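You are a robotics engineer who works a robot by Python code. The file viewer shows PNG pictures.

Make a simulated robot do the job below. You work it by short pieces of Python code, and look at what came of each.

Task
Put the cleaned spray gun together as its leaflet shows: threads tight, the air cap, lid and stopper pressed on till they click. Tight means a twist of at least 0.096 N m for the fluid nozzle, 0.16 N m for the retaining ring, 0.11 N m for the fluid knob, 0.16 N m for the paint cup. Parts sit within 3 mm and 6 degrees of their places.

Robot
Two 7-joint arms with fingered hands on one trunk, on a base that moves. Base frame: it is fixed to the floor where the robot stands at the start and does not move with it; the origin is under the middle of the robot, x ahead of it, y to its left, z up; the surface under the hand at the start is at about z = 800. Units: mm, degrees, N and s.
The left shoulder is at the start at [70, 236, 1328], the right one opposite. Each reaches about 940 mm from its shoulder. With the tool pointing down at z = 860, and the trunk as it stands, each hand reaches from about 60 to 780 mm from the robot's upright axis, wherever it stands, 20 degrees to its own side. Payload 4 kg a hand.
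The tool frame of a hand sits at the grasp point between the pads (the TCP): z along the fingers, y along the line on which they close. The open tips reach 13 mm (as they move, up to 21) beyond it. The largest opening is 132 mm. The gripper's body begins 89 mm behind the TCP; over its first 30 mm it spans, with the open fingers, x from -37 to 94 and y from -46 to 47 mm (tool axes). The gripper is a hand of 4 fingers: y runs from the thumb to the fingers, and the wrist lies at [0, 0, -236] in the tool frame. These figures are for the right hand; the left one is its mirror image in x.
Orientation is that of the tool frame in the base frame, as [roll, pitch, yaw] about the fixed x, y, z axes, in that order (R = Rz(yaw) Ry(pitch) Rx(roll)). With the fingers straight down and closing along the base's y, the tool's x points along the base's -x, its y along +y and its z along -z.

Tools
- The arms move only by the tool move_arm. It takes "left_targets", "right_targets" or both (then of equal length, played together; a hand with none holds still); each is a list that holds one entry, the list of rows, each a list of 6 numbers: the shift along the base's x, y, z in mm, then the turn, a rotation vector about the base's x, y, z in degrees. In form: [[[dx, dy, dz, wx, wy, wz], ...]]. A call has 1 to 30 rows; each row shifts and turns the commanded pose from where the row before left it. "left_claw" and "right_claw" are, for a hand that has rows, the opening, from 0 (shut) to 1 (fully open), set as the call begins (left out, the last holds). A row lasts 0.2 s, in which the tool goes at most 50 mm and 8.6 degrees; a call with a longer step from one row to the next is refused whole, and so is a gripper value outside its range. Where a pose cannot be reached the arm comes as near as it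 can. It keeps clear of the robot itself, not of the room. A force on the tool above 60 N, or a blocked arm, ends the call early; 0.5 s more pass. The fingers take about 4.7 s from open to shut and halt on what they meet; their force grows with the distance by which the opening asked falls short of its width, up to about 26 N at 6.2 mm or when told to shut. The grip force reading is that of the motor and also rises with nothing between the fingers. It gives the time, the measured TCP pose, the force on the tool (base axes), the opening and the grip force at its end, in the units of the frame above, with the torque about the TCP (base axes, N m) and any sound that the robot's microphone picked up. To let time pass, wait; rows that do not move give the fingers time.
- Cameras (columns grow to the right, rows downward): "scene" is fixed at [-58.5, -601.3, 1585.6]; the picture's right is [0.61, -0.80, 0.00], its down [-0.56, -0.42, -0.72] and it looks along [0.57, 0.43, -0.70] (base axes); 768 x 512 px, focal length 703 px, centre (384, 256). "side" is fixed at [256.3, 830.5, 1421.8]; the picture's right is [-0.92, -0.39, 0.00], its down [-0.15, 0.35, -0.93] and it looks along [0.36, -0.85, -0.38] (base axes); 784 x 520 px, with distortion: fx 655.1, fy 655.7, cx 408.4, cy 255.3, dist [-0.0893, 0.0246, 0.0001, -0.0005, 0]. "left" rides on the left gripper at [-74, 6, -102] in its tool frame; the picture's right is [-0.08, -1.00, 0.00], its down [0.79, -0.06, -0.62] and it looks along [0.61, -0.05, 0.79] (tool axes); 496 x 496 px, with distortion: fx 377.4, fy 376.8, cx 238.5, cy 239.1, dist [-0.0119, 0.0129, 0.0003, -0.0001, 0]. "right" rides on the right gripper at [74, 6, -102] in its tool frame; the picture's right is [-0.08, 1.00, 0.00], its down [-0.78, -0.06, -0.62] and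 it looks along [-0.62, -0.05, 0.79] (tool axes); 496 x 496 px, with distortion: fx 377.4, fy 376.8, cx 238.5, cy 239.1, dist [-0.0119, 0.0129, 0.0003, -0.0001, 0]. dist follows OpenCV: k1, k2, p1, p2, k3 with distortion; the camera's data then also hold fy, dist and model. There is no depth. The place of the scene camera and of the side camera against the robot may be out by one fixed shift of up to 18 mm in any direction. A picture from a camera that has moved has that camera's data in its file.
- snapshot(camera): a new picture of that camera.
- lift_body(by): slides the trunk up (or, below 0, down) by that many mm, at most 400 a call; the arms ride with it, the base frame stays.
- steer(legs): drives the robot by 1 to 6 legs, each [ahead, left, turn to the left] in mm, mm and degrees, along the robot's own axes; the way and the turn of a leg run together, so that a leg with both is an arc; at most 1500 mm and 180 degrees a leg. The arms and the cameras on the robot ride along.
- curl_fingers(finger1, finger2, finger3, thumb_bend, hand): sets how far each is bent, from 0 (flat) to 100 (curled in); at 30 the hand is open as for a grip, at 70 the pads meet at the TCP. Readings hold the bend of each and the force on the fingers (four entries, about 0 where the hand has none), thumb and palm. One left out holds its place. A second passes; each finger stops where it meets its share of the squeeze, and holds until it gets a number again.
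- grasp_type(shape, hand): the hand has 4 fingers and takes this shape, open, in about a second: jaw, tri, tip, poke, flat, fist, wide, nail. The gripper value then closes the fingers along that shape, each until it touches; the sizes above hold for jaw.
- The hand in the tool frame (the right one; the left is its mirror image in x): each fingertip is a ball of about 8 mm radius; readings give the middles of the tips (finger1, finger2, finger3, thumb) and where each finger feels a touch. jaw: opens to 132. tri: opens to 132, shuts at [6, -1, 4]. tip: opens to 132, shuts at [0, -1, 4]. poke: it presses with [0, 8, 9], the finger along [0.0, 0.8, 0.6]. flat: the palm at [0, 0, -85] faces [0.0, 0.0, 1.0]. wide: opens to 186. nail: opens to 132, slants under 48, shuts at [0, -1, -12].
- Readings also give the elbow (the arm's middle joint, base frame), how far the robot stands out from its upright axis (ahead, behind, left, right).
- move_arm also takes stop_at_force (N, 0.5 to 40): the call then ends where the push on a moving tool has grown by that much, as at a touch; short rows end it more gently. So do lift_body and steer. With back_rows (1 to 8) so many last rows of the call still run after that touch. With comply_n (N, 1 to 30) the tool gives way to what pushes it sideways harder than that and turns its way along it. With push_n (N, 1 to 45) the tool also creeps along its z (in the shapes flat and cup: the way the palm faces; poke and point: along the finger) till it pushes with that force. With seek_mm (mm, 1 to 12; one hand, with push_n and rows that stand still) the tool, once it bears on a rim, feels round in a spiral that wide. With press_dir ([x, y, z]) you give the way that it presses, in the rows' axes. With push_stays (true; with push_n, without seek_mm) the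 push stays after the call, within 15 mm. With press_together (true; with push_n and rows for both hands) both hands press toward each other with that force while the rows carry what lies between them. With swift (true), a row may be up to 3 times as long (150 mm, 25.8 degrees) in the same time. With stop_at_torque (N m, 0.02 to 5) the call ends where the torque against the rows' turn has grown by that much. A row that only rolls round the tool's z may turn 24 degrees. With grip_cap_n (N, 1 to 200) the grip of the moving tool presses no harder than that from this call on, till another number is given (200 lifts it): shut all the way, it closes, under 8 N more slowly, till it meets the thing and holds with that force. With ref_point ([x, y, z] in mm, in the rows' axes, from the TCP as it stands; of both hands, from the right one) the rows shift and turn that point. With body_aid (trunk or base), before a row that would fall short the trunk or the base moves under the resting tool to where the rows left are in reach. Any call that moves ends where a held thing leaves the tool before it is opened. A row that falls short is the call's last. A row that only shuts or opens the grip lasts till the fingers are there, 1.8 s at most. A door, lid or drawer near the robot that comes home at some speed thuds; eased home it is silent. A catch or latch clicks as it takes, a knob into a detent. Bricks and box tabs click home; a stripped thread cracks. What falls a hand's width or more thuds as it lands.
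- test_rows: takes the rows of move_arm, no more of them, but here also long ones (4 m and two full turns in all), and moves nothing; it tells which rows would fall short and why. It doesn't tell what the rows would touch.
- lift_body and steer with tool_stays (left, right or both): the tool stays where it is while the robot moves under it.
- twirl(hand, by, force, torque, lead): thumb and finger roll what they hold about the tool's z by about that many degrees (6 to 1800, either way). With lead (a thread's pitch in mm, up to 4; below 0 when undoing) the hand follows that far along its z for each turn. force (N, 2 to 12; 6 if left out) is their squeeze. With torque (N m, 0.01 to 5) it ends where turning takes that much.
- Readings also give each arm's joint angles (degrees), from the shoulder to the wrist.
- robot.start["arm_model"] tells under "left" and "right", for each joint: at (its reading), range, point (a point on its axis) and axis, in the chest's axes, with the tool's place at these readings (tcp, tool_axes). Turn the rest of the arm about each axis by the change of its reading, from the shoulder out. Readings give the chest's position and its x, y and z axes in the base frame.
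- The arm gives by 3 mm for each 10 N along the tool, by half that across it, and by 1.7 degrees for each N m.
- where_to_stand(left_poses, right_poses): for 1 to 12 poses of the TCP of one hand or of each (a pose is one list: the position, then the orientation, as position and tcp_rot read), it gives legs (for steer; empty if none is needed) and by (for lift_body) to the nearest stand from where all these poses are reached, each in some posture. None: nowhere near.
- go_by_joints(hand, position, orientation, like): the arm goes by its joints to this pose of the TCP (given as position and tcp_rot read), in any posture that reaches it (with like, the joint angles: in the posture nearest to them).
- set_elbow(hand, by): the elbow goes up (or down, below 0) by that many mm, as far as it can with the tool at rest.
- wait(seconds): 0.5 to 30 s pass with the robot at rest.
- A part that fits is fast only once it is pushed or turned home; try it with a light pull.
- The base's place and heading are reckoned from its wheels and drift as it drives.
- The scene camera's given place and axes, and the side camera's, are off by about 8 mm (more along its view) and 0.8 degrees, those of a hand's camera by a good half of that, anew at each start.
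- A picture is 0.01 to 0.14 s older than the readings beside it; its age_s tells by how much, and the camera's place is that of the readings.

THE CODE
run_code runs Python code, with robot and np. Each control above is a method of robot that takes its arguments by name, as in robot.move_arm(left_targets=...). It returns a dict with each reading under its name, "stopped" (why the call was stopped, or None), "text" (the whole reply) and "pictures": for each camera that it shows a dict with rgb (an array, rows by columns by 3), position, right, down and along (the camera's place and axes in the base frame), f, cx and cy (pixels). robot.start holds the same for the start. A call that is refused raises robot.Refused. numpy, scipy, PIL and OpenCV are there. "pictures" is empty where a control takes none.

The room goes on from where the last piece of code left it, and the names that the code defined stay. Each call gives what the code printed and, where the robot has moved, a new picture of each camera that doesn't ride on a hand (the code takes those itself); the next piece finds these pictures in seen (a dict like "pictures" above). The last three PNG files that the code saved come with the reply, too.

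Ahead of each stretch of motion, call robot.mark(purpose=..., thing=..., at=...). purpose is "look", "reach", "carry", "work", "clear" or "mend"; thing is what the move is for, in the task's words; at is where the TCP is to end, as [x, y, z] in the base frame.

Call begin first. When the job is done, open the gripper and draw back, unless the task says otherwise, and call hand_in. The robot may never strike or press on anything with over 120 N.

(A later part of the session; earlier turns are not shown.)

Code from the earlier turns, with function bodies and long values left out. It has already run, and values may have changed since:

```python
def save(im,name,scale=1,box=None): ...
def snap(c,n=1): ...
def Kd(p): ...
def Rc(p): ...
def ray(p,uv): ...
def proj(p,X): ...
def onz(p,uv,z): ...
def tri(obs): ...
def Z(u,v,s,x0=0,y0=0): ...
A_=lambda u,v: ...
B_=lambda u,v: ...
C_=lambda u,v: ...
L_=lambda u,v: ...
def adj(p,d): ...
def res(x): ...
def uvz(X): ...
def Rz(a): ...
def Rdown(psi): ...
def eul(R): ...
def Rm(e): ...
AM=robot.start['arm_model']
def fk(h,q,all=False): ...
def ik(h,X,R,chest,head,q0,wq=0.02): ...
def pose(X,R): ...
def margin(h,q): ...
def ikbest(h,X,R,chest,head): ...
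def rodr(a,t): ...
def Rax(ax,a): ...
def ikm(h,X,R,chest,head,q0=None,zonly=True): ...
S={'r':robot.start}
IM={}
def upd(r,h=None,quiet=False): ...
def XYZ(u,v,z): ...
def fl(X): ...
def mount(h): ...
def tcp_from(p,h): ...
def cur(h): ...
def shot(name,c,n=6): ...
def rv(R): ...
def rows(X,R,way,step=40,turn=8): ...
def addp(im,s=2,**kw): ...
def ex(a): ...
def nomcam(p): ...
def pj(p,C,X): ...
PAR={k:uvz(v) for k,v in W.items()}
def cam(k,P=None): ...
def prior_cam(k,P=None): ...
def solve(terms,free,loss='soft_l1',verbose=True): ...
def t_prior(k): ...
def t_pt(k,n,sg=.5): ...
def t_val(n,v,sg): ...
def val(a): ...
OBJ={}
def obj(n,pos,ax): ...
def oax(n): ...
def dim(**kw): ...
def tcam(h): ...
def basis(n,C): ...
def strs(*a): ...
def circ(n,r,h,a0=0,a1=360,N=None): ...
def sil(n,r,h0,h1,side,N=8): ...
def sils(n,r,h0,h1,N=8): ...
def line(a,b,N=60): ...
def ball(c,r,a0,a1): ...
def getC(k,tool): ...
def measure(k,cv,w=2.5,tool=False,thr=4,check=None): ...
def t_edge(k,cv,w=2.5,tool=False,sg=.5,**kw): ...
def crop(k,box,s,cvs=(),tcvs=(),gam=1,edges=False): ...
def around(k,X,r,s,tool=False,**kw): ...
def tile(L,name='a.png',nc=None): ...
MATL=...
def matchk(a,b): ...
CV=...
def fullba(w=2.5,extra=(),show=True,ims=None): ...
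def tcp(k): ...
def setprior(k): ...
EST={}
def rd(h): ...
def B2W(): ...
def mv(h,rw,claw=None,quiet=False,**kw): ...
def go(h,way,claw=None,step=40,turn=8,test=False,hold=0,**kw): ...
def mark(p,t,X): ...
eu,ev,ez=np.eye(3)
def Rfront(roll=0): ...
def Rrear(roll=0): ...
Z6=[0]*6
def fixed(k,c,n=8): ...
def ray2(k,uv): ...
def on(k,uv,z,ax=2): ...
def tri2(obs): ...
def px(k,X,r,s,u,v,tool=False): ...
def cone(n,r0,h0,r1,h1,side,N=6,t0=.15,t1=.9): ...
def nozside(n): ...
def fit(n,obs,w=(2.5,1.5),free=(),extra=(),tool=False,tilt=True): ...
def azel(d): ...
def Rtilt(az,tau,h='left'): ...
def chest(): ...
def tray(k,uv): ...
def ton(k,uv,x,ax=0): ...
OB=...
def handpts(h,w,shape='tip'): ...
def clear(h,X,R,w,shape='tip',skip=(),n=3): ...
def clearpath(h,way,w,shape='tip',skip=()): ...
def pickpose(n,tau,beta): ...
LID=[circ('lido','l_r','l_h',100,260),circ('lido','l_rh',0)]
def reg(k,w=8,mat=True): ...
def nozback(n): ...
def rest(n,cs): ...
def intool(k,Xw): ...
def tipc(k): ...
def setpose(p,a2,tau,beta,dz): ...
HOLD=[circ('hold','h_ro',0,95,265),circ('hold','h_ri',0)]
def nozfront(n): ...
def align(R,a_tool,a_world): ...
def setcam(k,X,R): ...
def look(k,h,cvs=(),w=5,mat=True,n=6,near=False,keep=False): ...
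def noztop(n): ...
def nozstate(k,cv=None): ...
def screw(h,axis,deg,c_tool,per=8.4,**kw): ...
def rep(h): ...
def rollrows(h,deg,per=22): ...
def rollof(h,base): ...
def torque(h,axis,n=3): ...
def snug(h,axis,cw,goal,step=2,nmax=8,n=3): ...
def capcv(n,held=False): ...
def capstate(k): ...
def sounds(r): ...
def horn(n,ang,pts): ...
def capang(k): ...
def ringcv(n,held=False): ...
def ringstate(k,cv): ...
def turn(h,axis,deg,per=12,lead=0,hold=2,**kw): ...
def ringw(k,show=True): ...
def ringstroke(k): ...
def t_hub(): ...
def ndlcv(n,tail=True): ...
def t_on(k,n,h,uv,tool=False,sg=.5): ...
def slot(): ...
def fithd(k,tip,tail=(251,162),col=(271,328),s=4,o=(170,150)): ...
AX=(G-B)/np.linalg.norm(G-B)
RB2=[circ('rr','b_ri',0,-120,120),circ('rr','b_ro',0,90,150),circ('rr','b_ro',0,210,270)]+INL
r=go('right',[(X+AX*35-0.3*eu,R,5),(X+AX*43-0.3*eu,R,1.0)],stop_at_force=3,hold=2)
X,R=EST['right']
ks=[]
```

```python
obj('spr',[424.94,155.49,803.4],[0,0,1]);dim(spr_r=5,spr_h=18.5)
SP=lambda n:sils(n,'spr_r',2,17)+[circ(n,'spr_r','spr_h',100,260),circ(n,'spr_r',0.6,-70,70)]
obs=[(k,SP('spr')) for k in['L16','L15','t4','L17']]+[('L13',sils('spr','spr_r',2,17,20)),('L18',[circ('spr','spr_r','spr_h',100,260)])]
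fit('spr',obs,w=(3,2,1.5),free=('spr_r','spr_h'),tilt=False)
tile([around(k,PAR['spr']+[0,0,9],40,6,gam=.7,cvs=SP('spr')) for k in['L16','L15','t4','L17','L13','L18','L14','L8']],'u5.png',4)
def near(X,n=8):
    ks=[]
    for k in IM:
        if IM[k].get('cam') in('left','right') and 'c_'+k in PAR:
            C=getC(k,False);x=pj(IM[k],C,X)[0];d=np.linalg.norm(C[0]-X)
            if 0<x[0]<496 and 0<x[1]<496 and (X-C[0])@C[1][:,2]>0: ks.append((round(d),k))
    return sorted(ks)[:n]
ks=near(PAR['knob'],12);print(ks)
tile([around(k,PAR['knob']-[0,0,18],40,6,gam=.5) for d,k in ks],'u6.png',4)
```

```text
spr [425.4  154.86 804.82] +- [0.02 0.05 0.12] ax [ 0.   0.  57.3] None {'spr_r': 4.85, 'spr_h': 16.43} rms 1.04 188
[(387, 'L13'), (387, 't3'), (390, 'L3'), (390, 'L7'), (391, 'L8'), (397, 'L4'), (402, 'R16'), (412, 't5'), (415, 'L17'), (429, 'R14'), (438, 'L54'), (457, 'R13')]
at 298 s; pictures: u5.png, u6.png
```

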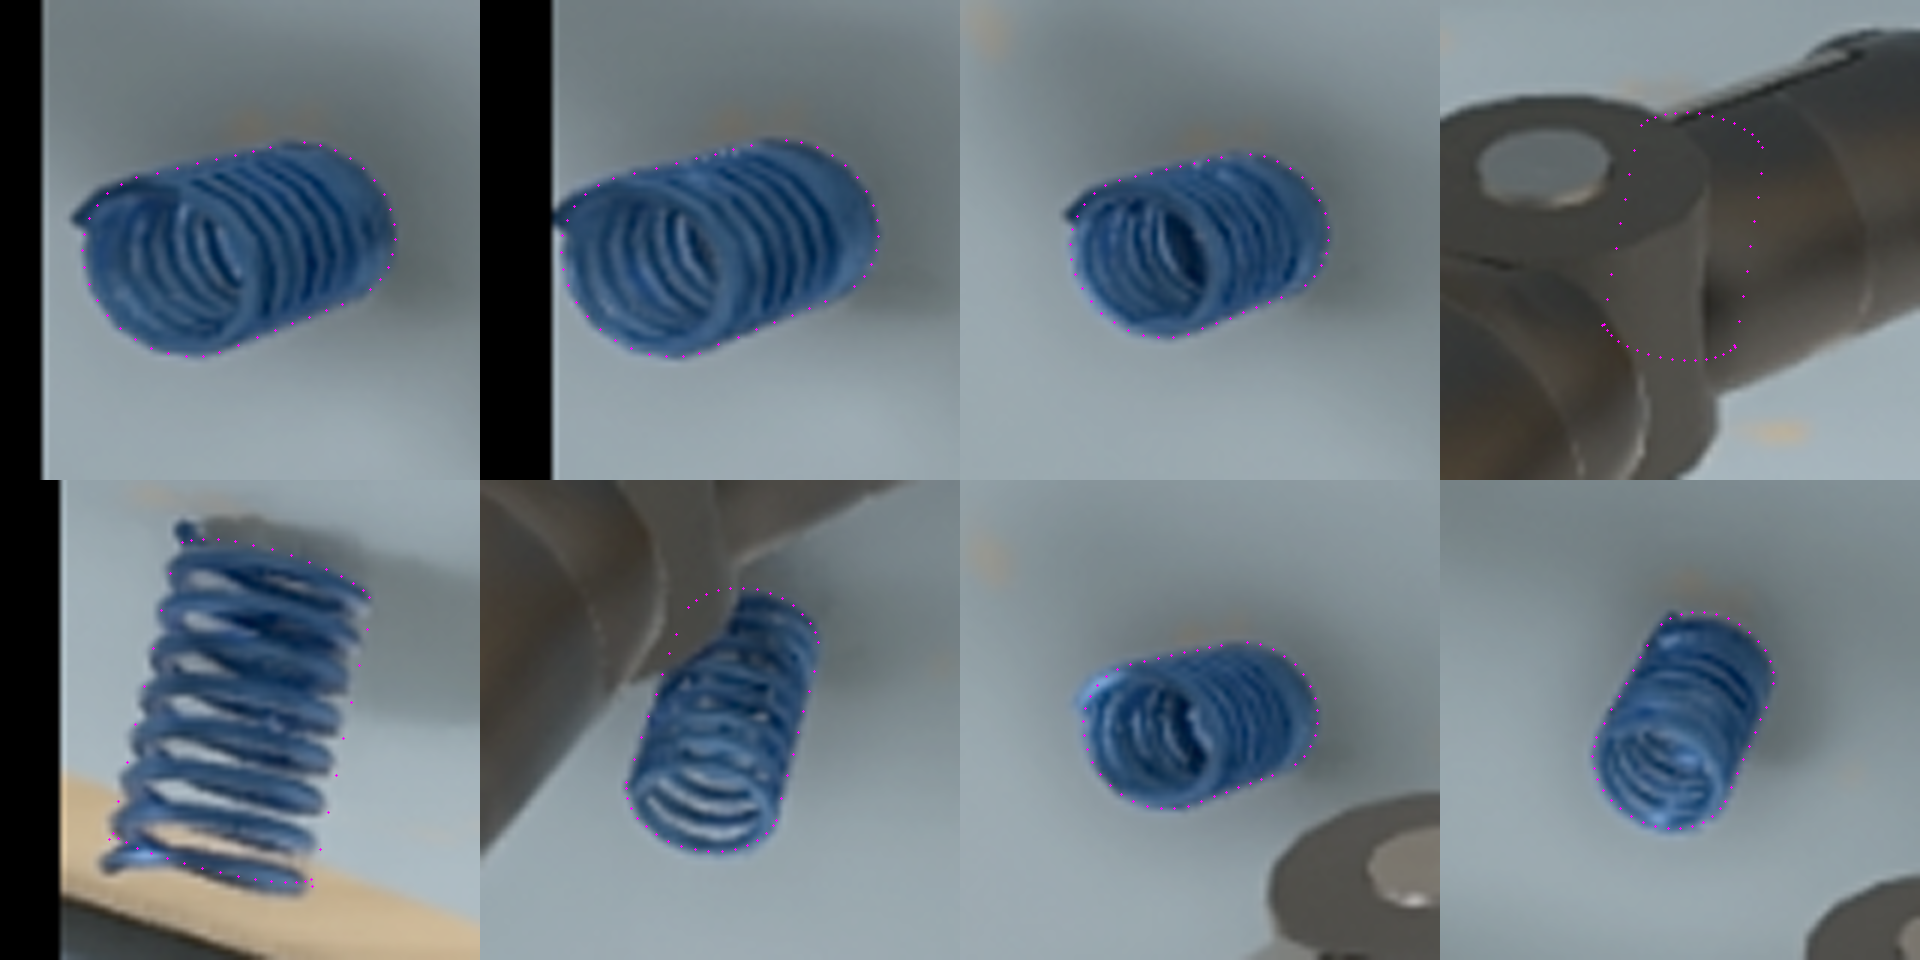

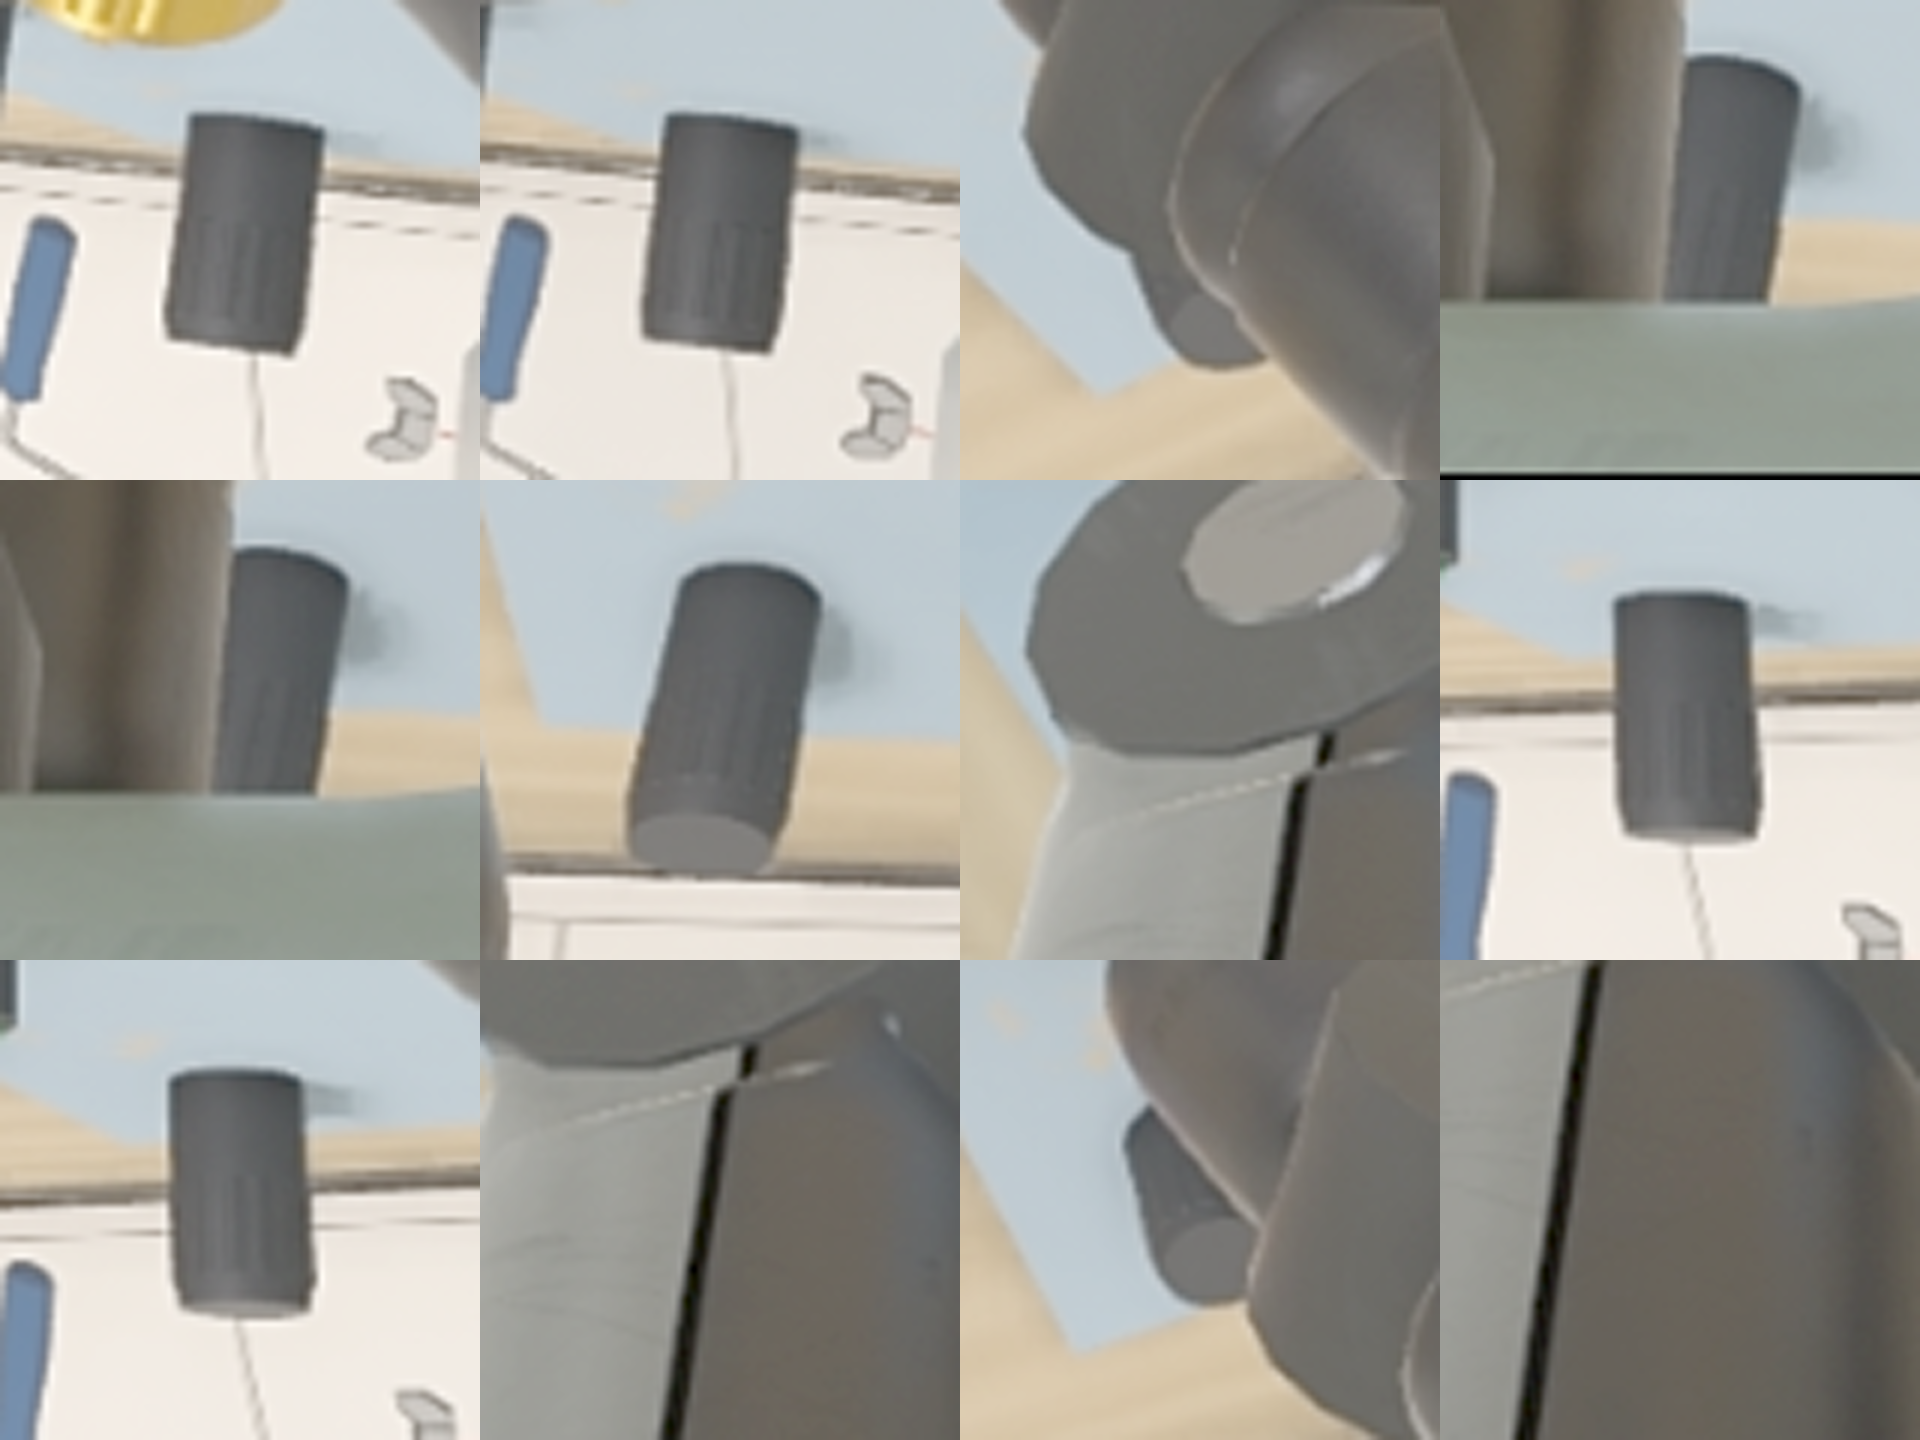

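```python
X,R=EST['right'];SPX=np.array([425.4,154.86,819.9])
OB['spring']=[(425.4,154.9,5,800,822.5)]
for psi in (0,-20):
    way=[(X+[0,-2,25],R,12),(X+[-25,20,70],Rdown(75)),(np.array([440,70,1035.]),Rdown(40+psi/2)),(SPX+[0,-5,130],Rdown(psi+8)),(SPX+[0,0,28],Rdown(psi))]
    print(clearpath('right',way,20,skip=[]))
    go('right',way+[(SPX,Rdown(psi))],test=True)
    print(ikm('right',SPX,Rdown(psi),*chest(),q0=np.array(S['r']['right_joint angles'])))
B=PAR['rr']
for d in(20,50,90):
    print(ikm('right',B-AX*d,Rrear(0),*chest(),q0=np.array(S['r']['right_joint angles'])))
print(AM['right']['range'],S['r']['right_elbow'],S['r']['left_elbow'],chest())
```

```text
[(1.9, 'gun'), (13.7, 'stand'), (16.2, 'spring'), (30.7, 'holder')]
18 every row is in reach
right fingertips at the last pose, as now bent (base frame): [[464.0, 53.0, 818.0], [455.0, -24.0, 814.0], [506.0, 34.0, 817.0], [447.0, -41.0, 816.0]]
(array([  83.59,    4.93, -121.34,  106.47,  -60.66,  -14.63,  108.73]), np.float64(0.004412427382164367), array([ 526.61,  -68.69, 1272.91]))
[(1.9, 'gun'), (13.7, 'stand'), (16.2, 'spring'), (31.5, 'table')]
21 every row is in reach
right fingertips at the last pose, as now bent (base frame): [[492.0, 44.0, 817.0], [458.0, -25.0, 814.0], [526.0, 13.0, 817.0], [445.0, -39.0, 816.0]]
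(array([  83.59,    4.93, -121.34,  106.47,  -60.66,  -14.63,  128.73]), np.float64(0.004412424835571454), array([ 526.61,  -68.69, 1272.91]))
(array([ 30.93,  74.75, -84.56,  95.47,  13.66,  63.23, 138.86]), np.float64(0.012539715211915001), array([ 303.46, -433.38, 1224.82]))
(array([ 27.75,  76.2 , -81.56,  92.68,  14.7 ,  67.58, 139.96]), np.float64(0.004722735328372349), array([ 295.73, -437.7 , 1229.63]))
(array([ 33.97,  76.88, -92.73,  87.07,  30.26,  72.77, 151.03]), np.float64(0.02386853023786582), array([ 299.06, -438.4 , 1235.95]))
[[-66.0, 170.0], [-23.0, 147.0], [-147.0, 147.0], [2.0, 144.0], [-84.0, 84.0], [-115.0, 115.0], [-172.0, 172.0]] [313.0, -475.9, 1371.5] [444.4, 542.3, 1399.8] (array([  83.78,   98.48, 1325.8 ]), 9.299999999999999)
at 298 s; pictures: scene, side
```

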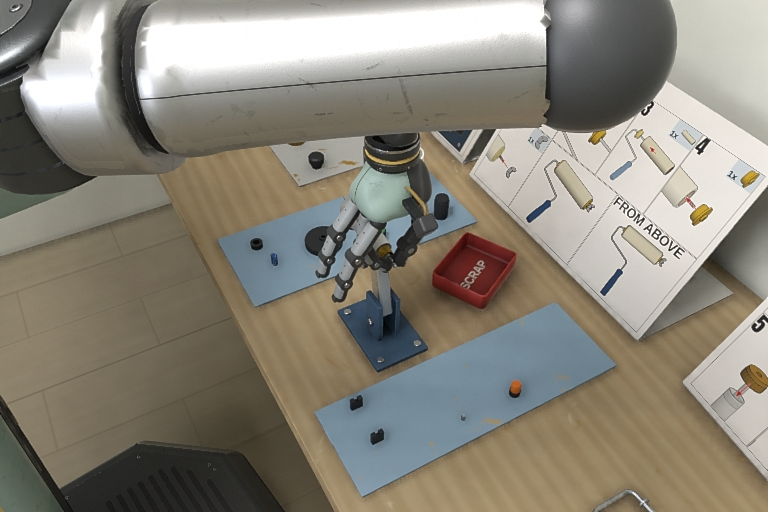

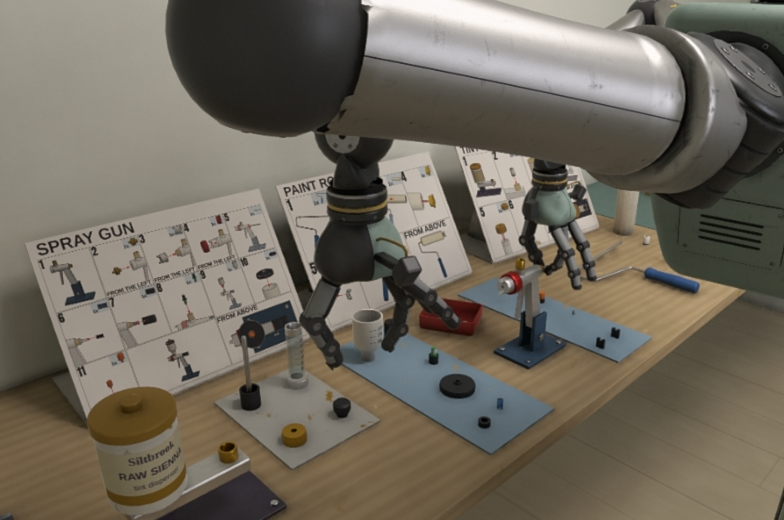

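```python
X,R=EST['right']
mark('clear','needle',X+[0,-2,25])
mv('right',[Z6]*2,claw=22/132)
r=go('right',[(X+[0,-2,25],R,9)])
look('R17','right',[],mat=True)
tile([around('R17',PAR['rr']-AX*8,60,8,gam=.8)],'u7.png')
mark('reach','spring',SPX)
X,R=EST['right']
way=[(X+[-25,22,45],Rdown(75)),(np.array([440,70,1030.]),Rdown(40)),(SPX+[0,-5,130],Rdown(8)),(SPX+[0,0.7,26],Rdown(0),30)]
r=go('right',way,hold=1)
look('R18','right',SP('spr')+LID+HOLD)
tile([crop('R18',[0,0,496,496],2,cvs=CV['R18']+MATL)],'u8.png')
```

```text
r t 300.5 X [505.4 -57.3 962.4] (rd-est [-0.3  0.4 -0.2] ) zax [ -0.1  -2.6 -57.2] Fm [ 0.1 -0.5  0. ] T [ 26. -10. -10.] w 21.1 ff [0.0, 0.0, 0.1, 0.0, 0.0, 0.0] q [ 104   47 -117  129  -73   -4    0]
    {'turn': [170.0, -170.0]}
r t 301.5 X [504.8 -59.1 987.8] (rd-est [-0.9  0.6  0.2] ) zax [ -0.   -2.6 -57.2] F [-0.4  0.4 -0.3] T [0. 0. 0.] w 21.1 ff [0.1, 0.0, 0.0, 0.0, 0.0, 0.0] q [ 110   46 -120  131  -72    1    2]
    {'turn': [170.0, -170.0]}
R17 tcp [504.86 -58.62 987.82] zax [  0.04  -2.56 -57.24] res [ 0.06  0.62  0.    0.18 -0.4   0.15]
r t 304.9 X [423.7 153.9 844.8] (rd-est [-1.7 -1.6 -1.1] ) zax [ -0.2   0.1 -57.3] F [-0.2  0.8  0.1] T [-49.  11. -30.] w 21.2 ff [0.1, 0.0, 0.1, 0.0, 0.0, 0.0] q [  87    6 -119  111  -63  -13  112]
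    {'turn': [60.0, -300.0]}
R18 tcp [425.3  154.17 844.55] zax [ -0.2    0.03 -57.3 ] res [ 2.37  0.66 -0.38 -0.7   0.14 -0.48]
at 305 s; pictures: scene, side, u7.png, u8.png
```

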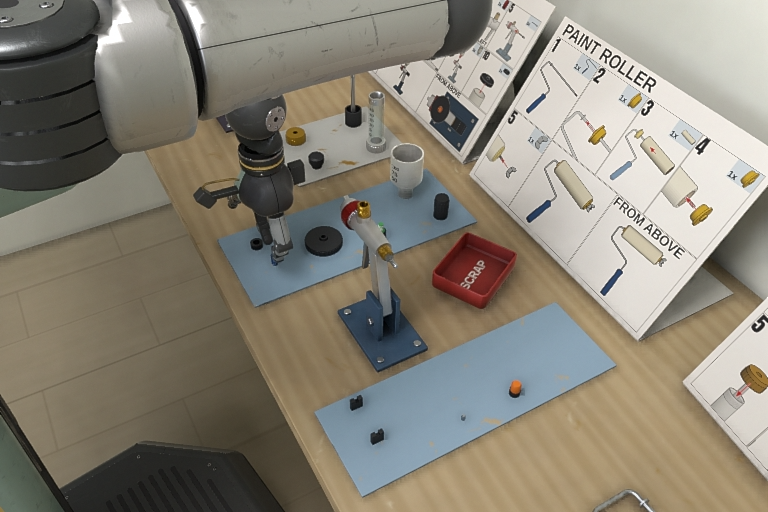

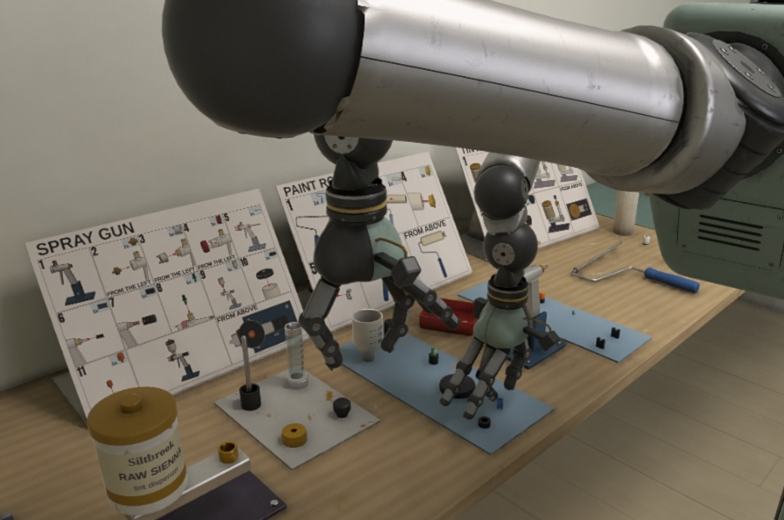

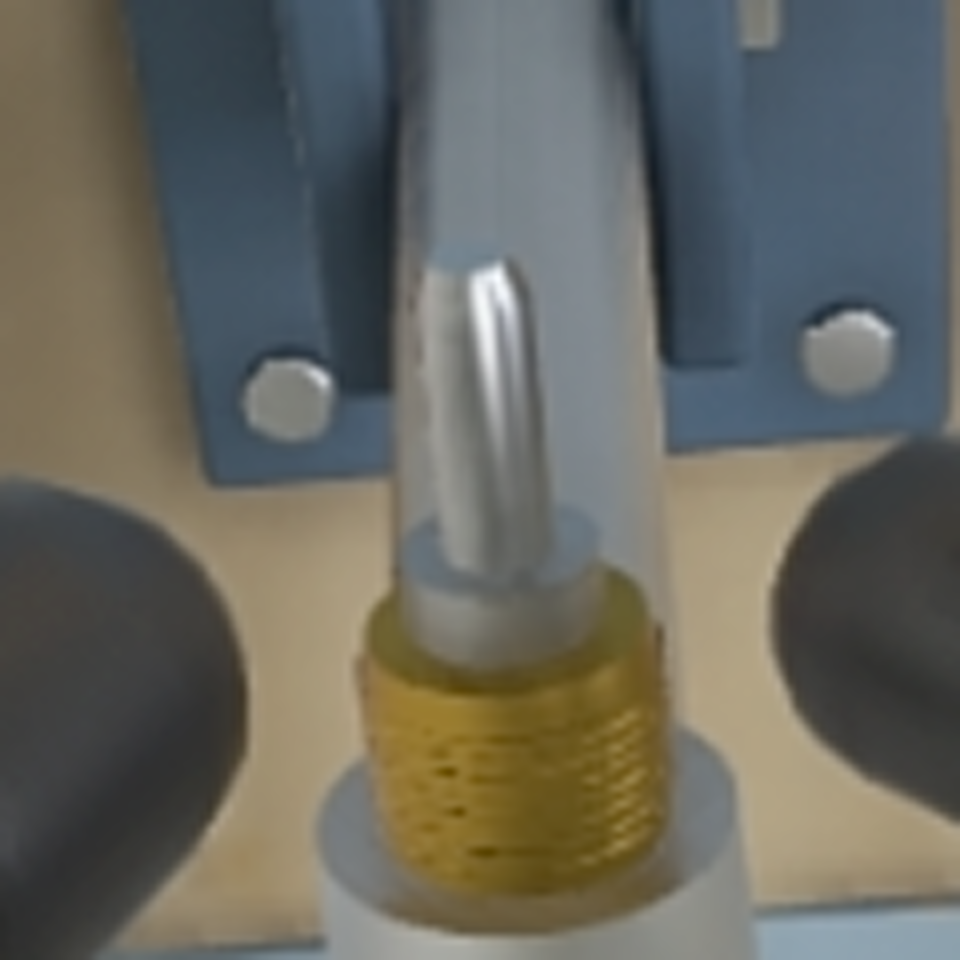

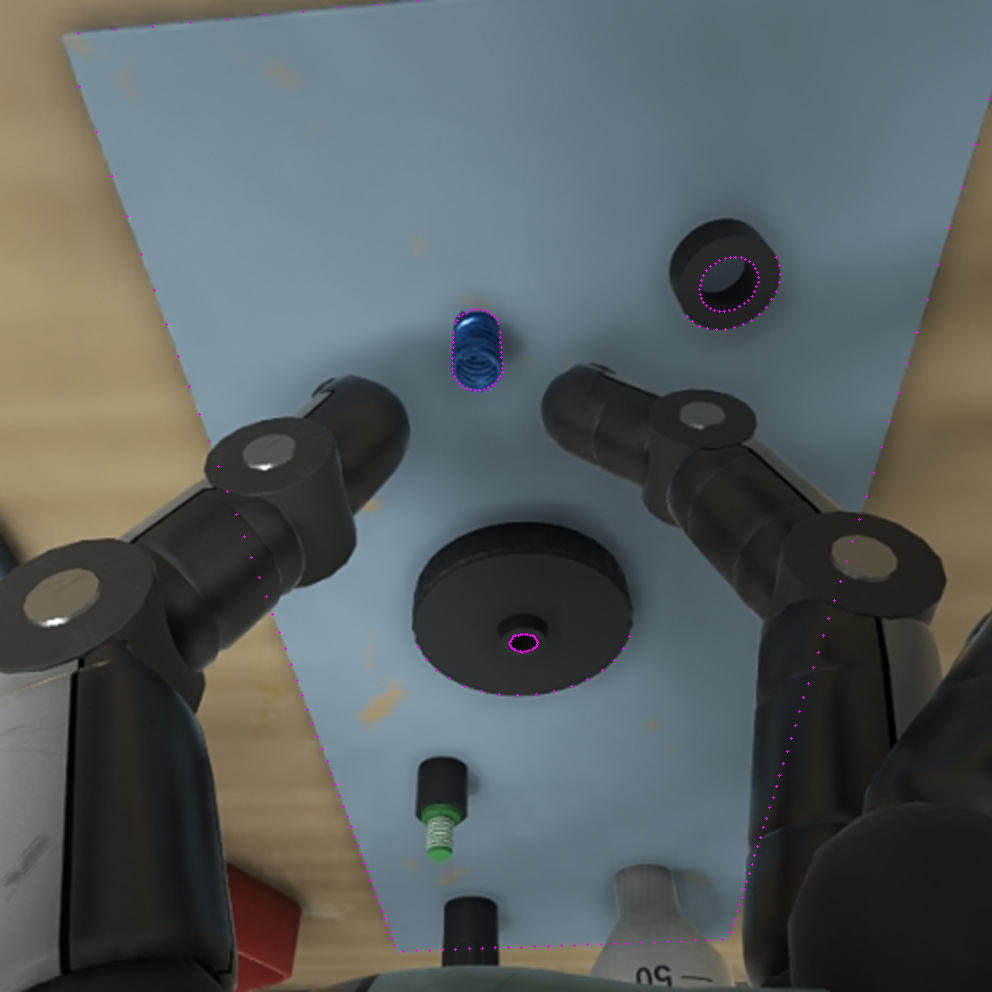

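```python
r=go('right',[(SPX+[0,0.5,10],Rdown(0),10),(SPX+[0,0.5,0.2],Rdown(0),5)],claw=17/132,hold=1)
look('R19','right',SP('spr')+LID+HOLD,near=True)
print(intool('R19',PAR['spr']+[0,0,12]),IM['R19']['tips'])
tile([around('R19',PAR['spr']+[0,0,12],70,7,cvs=CV['R19'],tcvs=tipc('R19'),gam=.7)],'u9.png')
```

```text
r t 306.0 X [424.8 154.5 820.6] (rd-est [-0.6 -0.9  0.5] ) zax [ -0.3   0.  -57.3] F [-0.3  0.1 -0.2] T [-25.  33.  40.] w 16.1 ff [0.1, 0.0, 0.0, 0.1, 0.0, 0.1] q [  84    6 -121  108  -61  -15  109]
    {'turn': [70.0, -290.0]}
R19 tcp [425.06 155.16 821.31] zax [ -0.18   0.02 -57.3 ] res [ 0.43  0.93  1.04 -0.18  0.03  0.35]
[-0.35 -0.31  4.49] [[ 22.4 103.2 -12.9]
 [  0.1  15.8   4.8]
 [-22.9 102.7 -11.7]
 [ -0.8 -17.9   3.9]]
at 306 s; pictures: scene, side, u9.png
```

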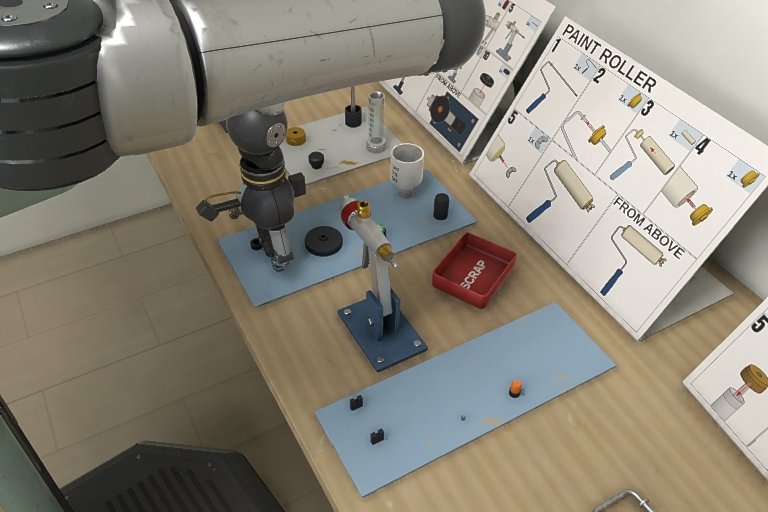

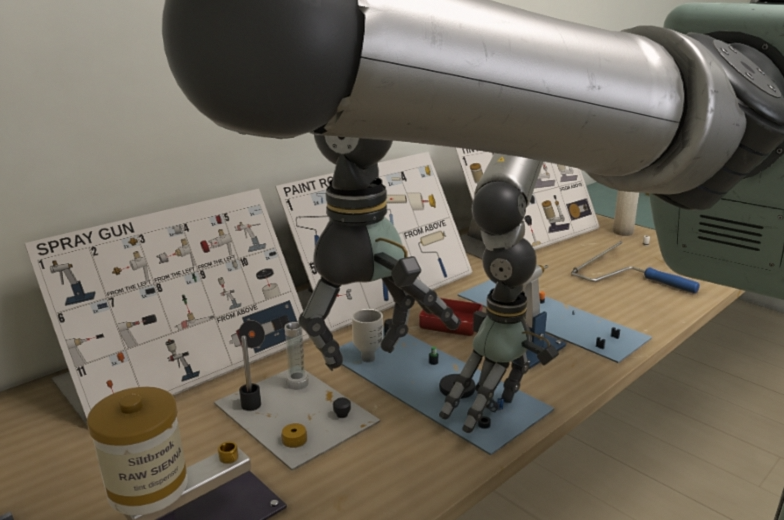

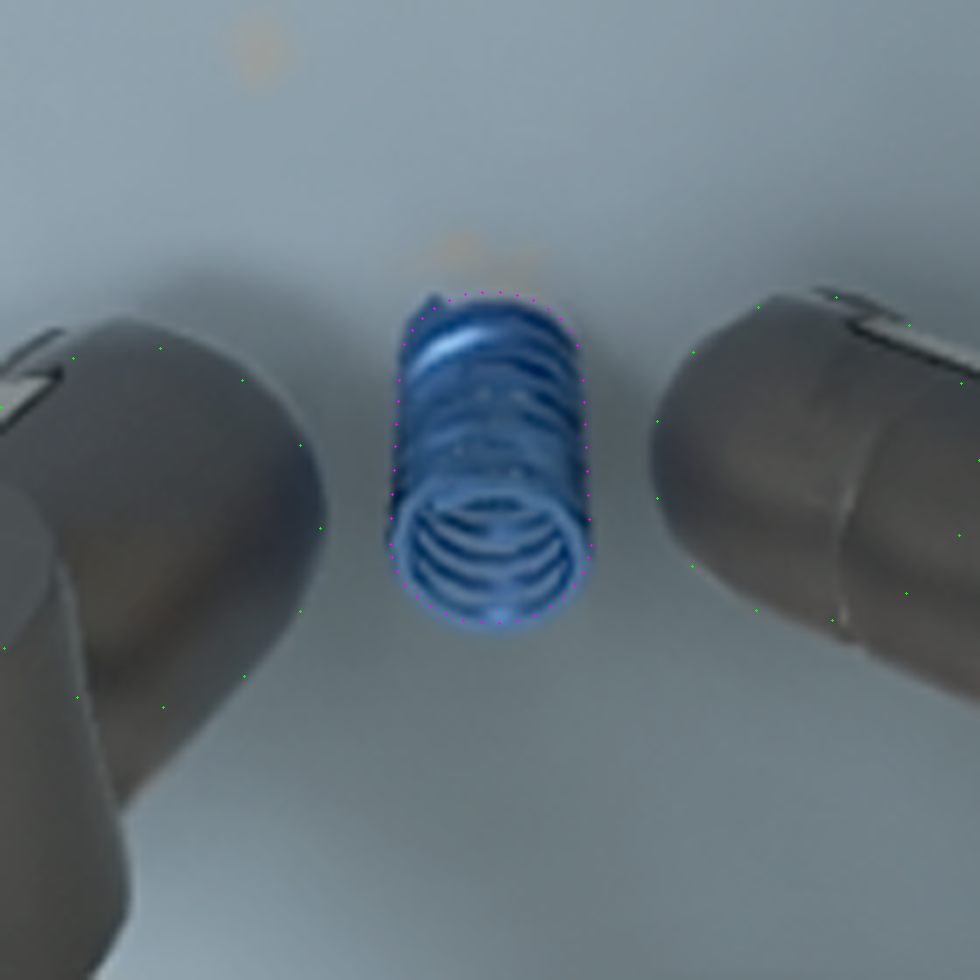

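```python
r=mv('right',[[0,0,-.7,0,0,0]]+[Z6]*7,claw=0,grip_cap_n=4.5)
shot('R20','right');setprior('R20')
ff=r['right_finger forces']
if ff[1]>2.5 and r['right_gripper_width']>4:
    X,R=EST['right'];mark('carry','spring',PAR['rr']-AX*20)
    r=go('right',[(X+[0,0,25],R,8)])
    look('R21','right',LID+HOLD)
    tile([around('R20',np.array([0,0,5.]),70,7,tool=True,gam=.7),around('R21',np.array([0,0,5.]),70,7,tool=True,gam=.7)],'u10.png')
```

```text
r t 308.6 X [425.1 154.7 820.1] (rd-est [ 0.  -0.4 -0.5] ) zax [ -0.2   0.  -57.3] Fm [0.2 0.2 0.1] T [-13.   5.  10.] w 4.8 ff [0.0, 5.4, 0.0, 0.0, 5.5, 0.0] q [  84    6 -121  107  -61  -15  109]
    {'right_touch': [None, [0.9, 5.0, 4.3], None, [0.6, -4.0, 3.8]], 'turn': [70.0, -290.0]}
r t 309.9 X [425.7 155.4 845.4] (rd-est [ 0.7  0.3 -0.3] ) zax [  0.2  -0.1 -57.3] F [0.  0.2 0.3] T [-13.   5.  20.] w 4.8 ff [0.0, 5.5, 0.0, 0.1, 5.5, 0.1] q [  86    6 -119  110  -64  -14  112]
    {'right_touch': [None, [-0.2, 4.9, 5.0], None, [0.0, -3.1, 4.0]], 'turn': [60.0, -300.0]}
R21 tcp [426.01 155.24 844.62] zax [  0.18  -0.16 -57.3 ] res [ 0.34 -0.33 -1.1   0.12 -0.23  0.15]
at 310 s; pictures: scene, side, u10.png
```

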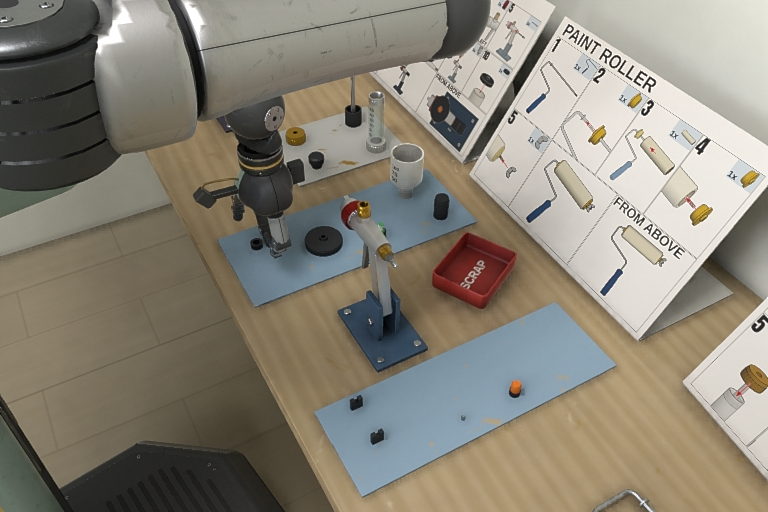

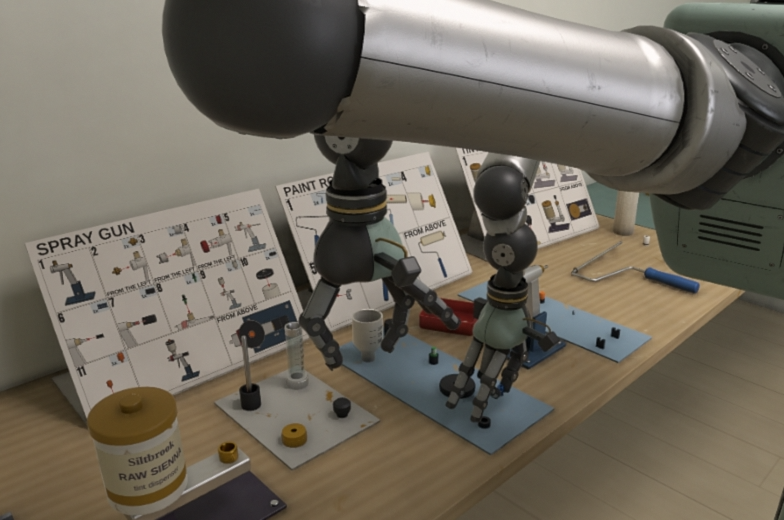

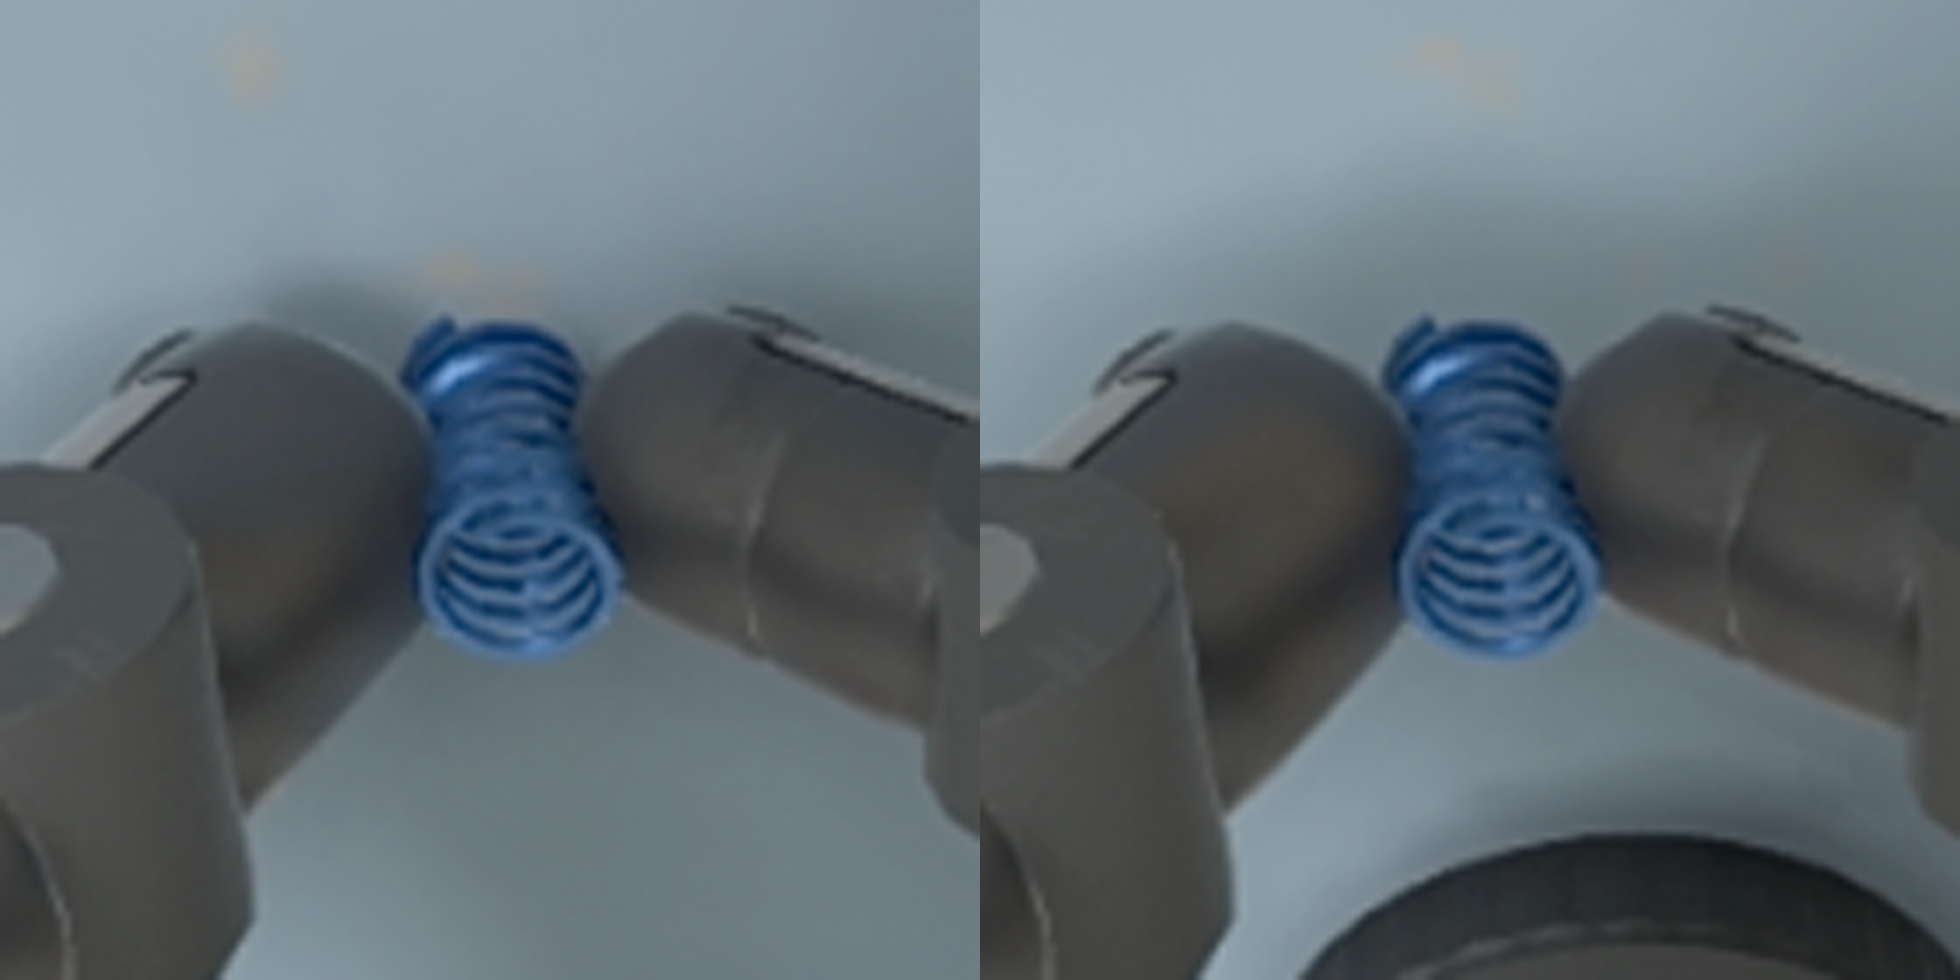

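```python
obj('hs',[-0.8,0.3,15.3],[0,0,-1])
HS=lambda n:[circ(n,'spr_r','spr_h',70,290),circ(n,'spr_r',0.6,-80,80)]
# reference: same fit on the standing spring (R19)
obj('hs0',intool('R19',PAR['spr']),[0,0,-1])
fit('hs0',[('R19',HS('hs0'))],w=(3,2,1.5),tool=True,extra=[(lambda:np.array([(PAR['hs0'][2]-16.4)/.1]),['hs0'],1)])
print(intool('R19',PAR['spr']))
fit('hs',[('R21',HS('hs')),('R20',HS('hs'))],w=(4,3,2,1.5),tool=True,extra=[(lambda:np.array([(PAR['hs'][2]-15.5)/.1]),['hs'],1)])
tile([around('R19',np.array([0,0,5.]),45,10,tool=True,gam=.7,tcvs=HS('hs0')),around('R21',np.array([0,0,5.]),45,10,tool=True,gam=.7,tcvs=HS('hs'))],'u11.png')
X,R=EST['right'];B=PAR['rr']
def slerp(Ra,Rb,t): return ex(rv(Rb@Ra.T)*t)@Ra
Rr=Rrear(-10)
OB['tail']=[(506.3,-52,5,954,965),(506.3,-62,5,954,965)]
way=[(X+[-8,-25,70],slerp(R,Rr,.08)),(np.array([390,20,985.]),slerp(R,Rr,.35)),(np.array([410,-110,990.]),slerp(R,Rr,.68)),(np.array([480,-125,965.]),slerp(R,Rr,.93)),(B-AX*48,Rr,20)]
print(clearpath('right',way,8,skip=['spring']));go('right',way+[(B-AX*18,Rr)],test=True)
```

```text
hs0 [-1.06 -0.31 16.41] +- [0.12 0.12 0.1 ] ax [  4.3    0.85 -57.13] [0.6  0.52] {} rms 0.81 37
[-0.39 -0.31 16.49]
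hs [-1.01  0.01 15.5 ] +- [0.09 0.08 0.1 ] ax [  2.9    3.97 -57.09] [0.49 0.36] {} rms 0.93 63
[(17.6, 'tail'), (19.5, 'stand'), (31.5, 'gun'), (35.1, 'table')]
19 every row is in reach
right fingertips at the last pose, as now bent (base frame): [[509.0, -296.0, 998.0], [449.0, -265.0, 962.0], [520.0, -302.0, 953.0], [428.0, -257.0, 958.0]]
at 310 s; pictures: scene, side, u11.png
```

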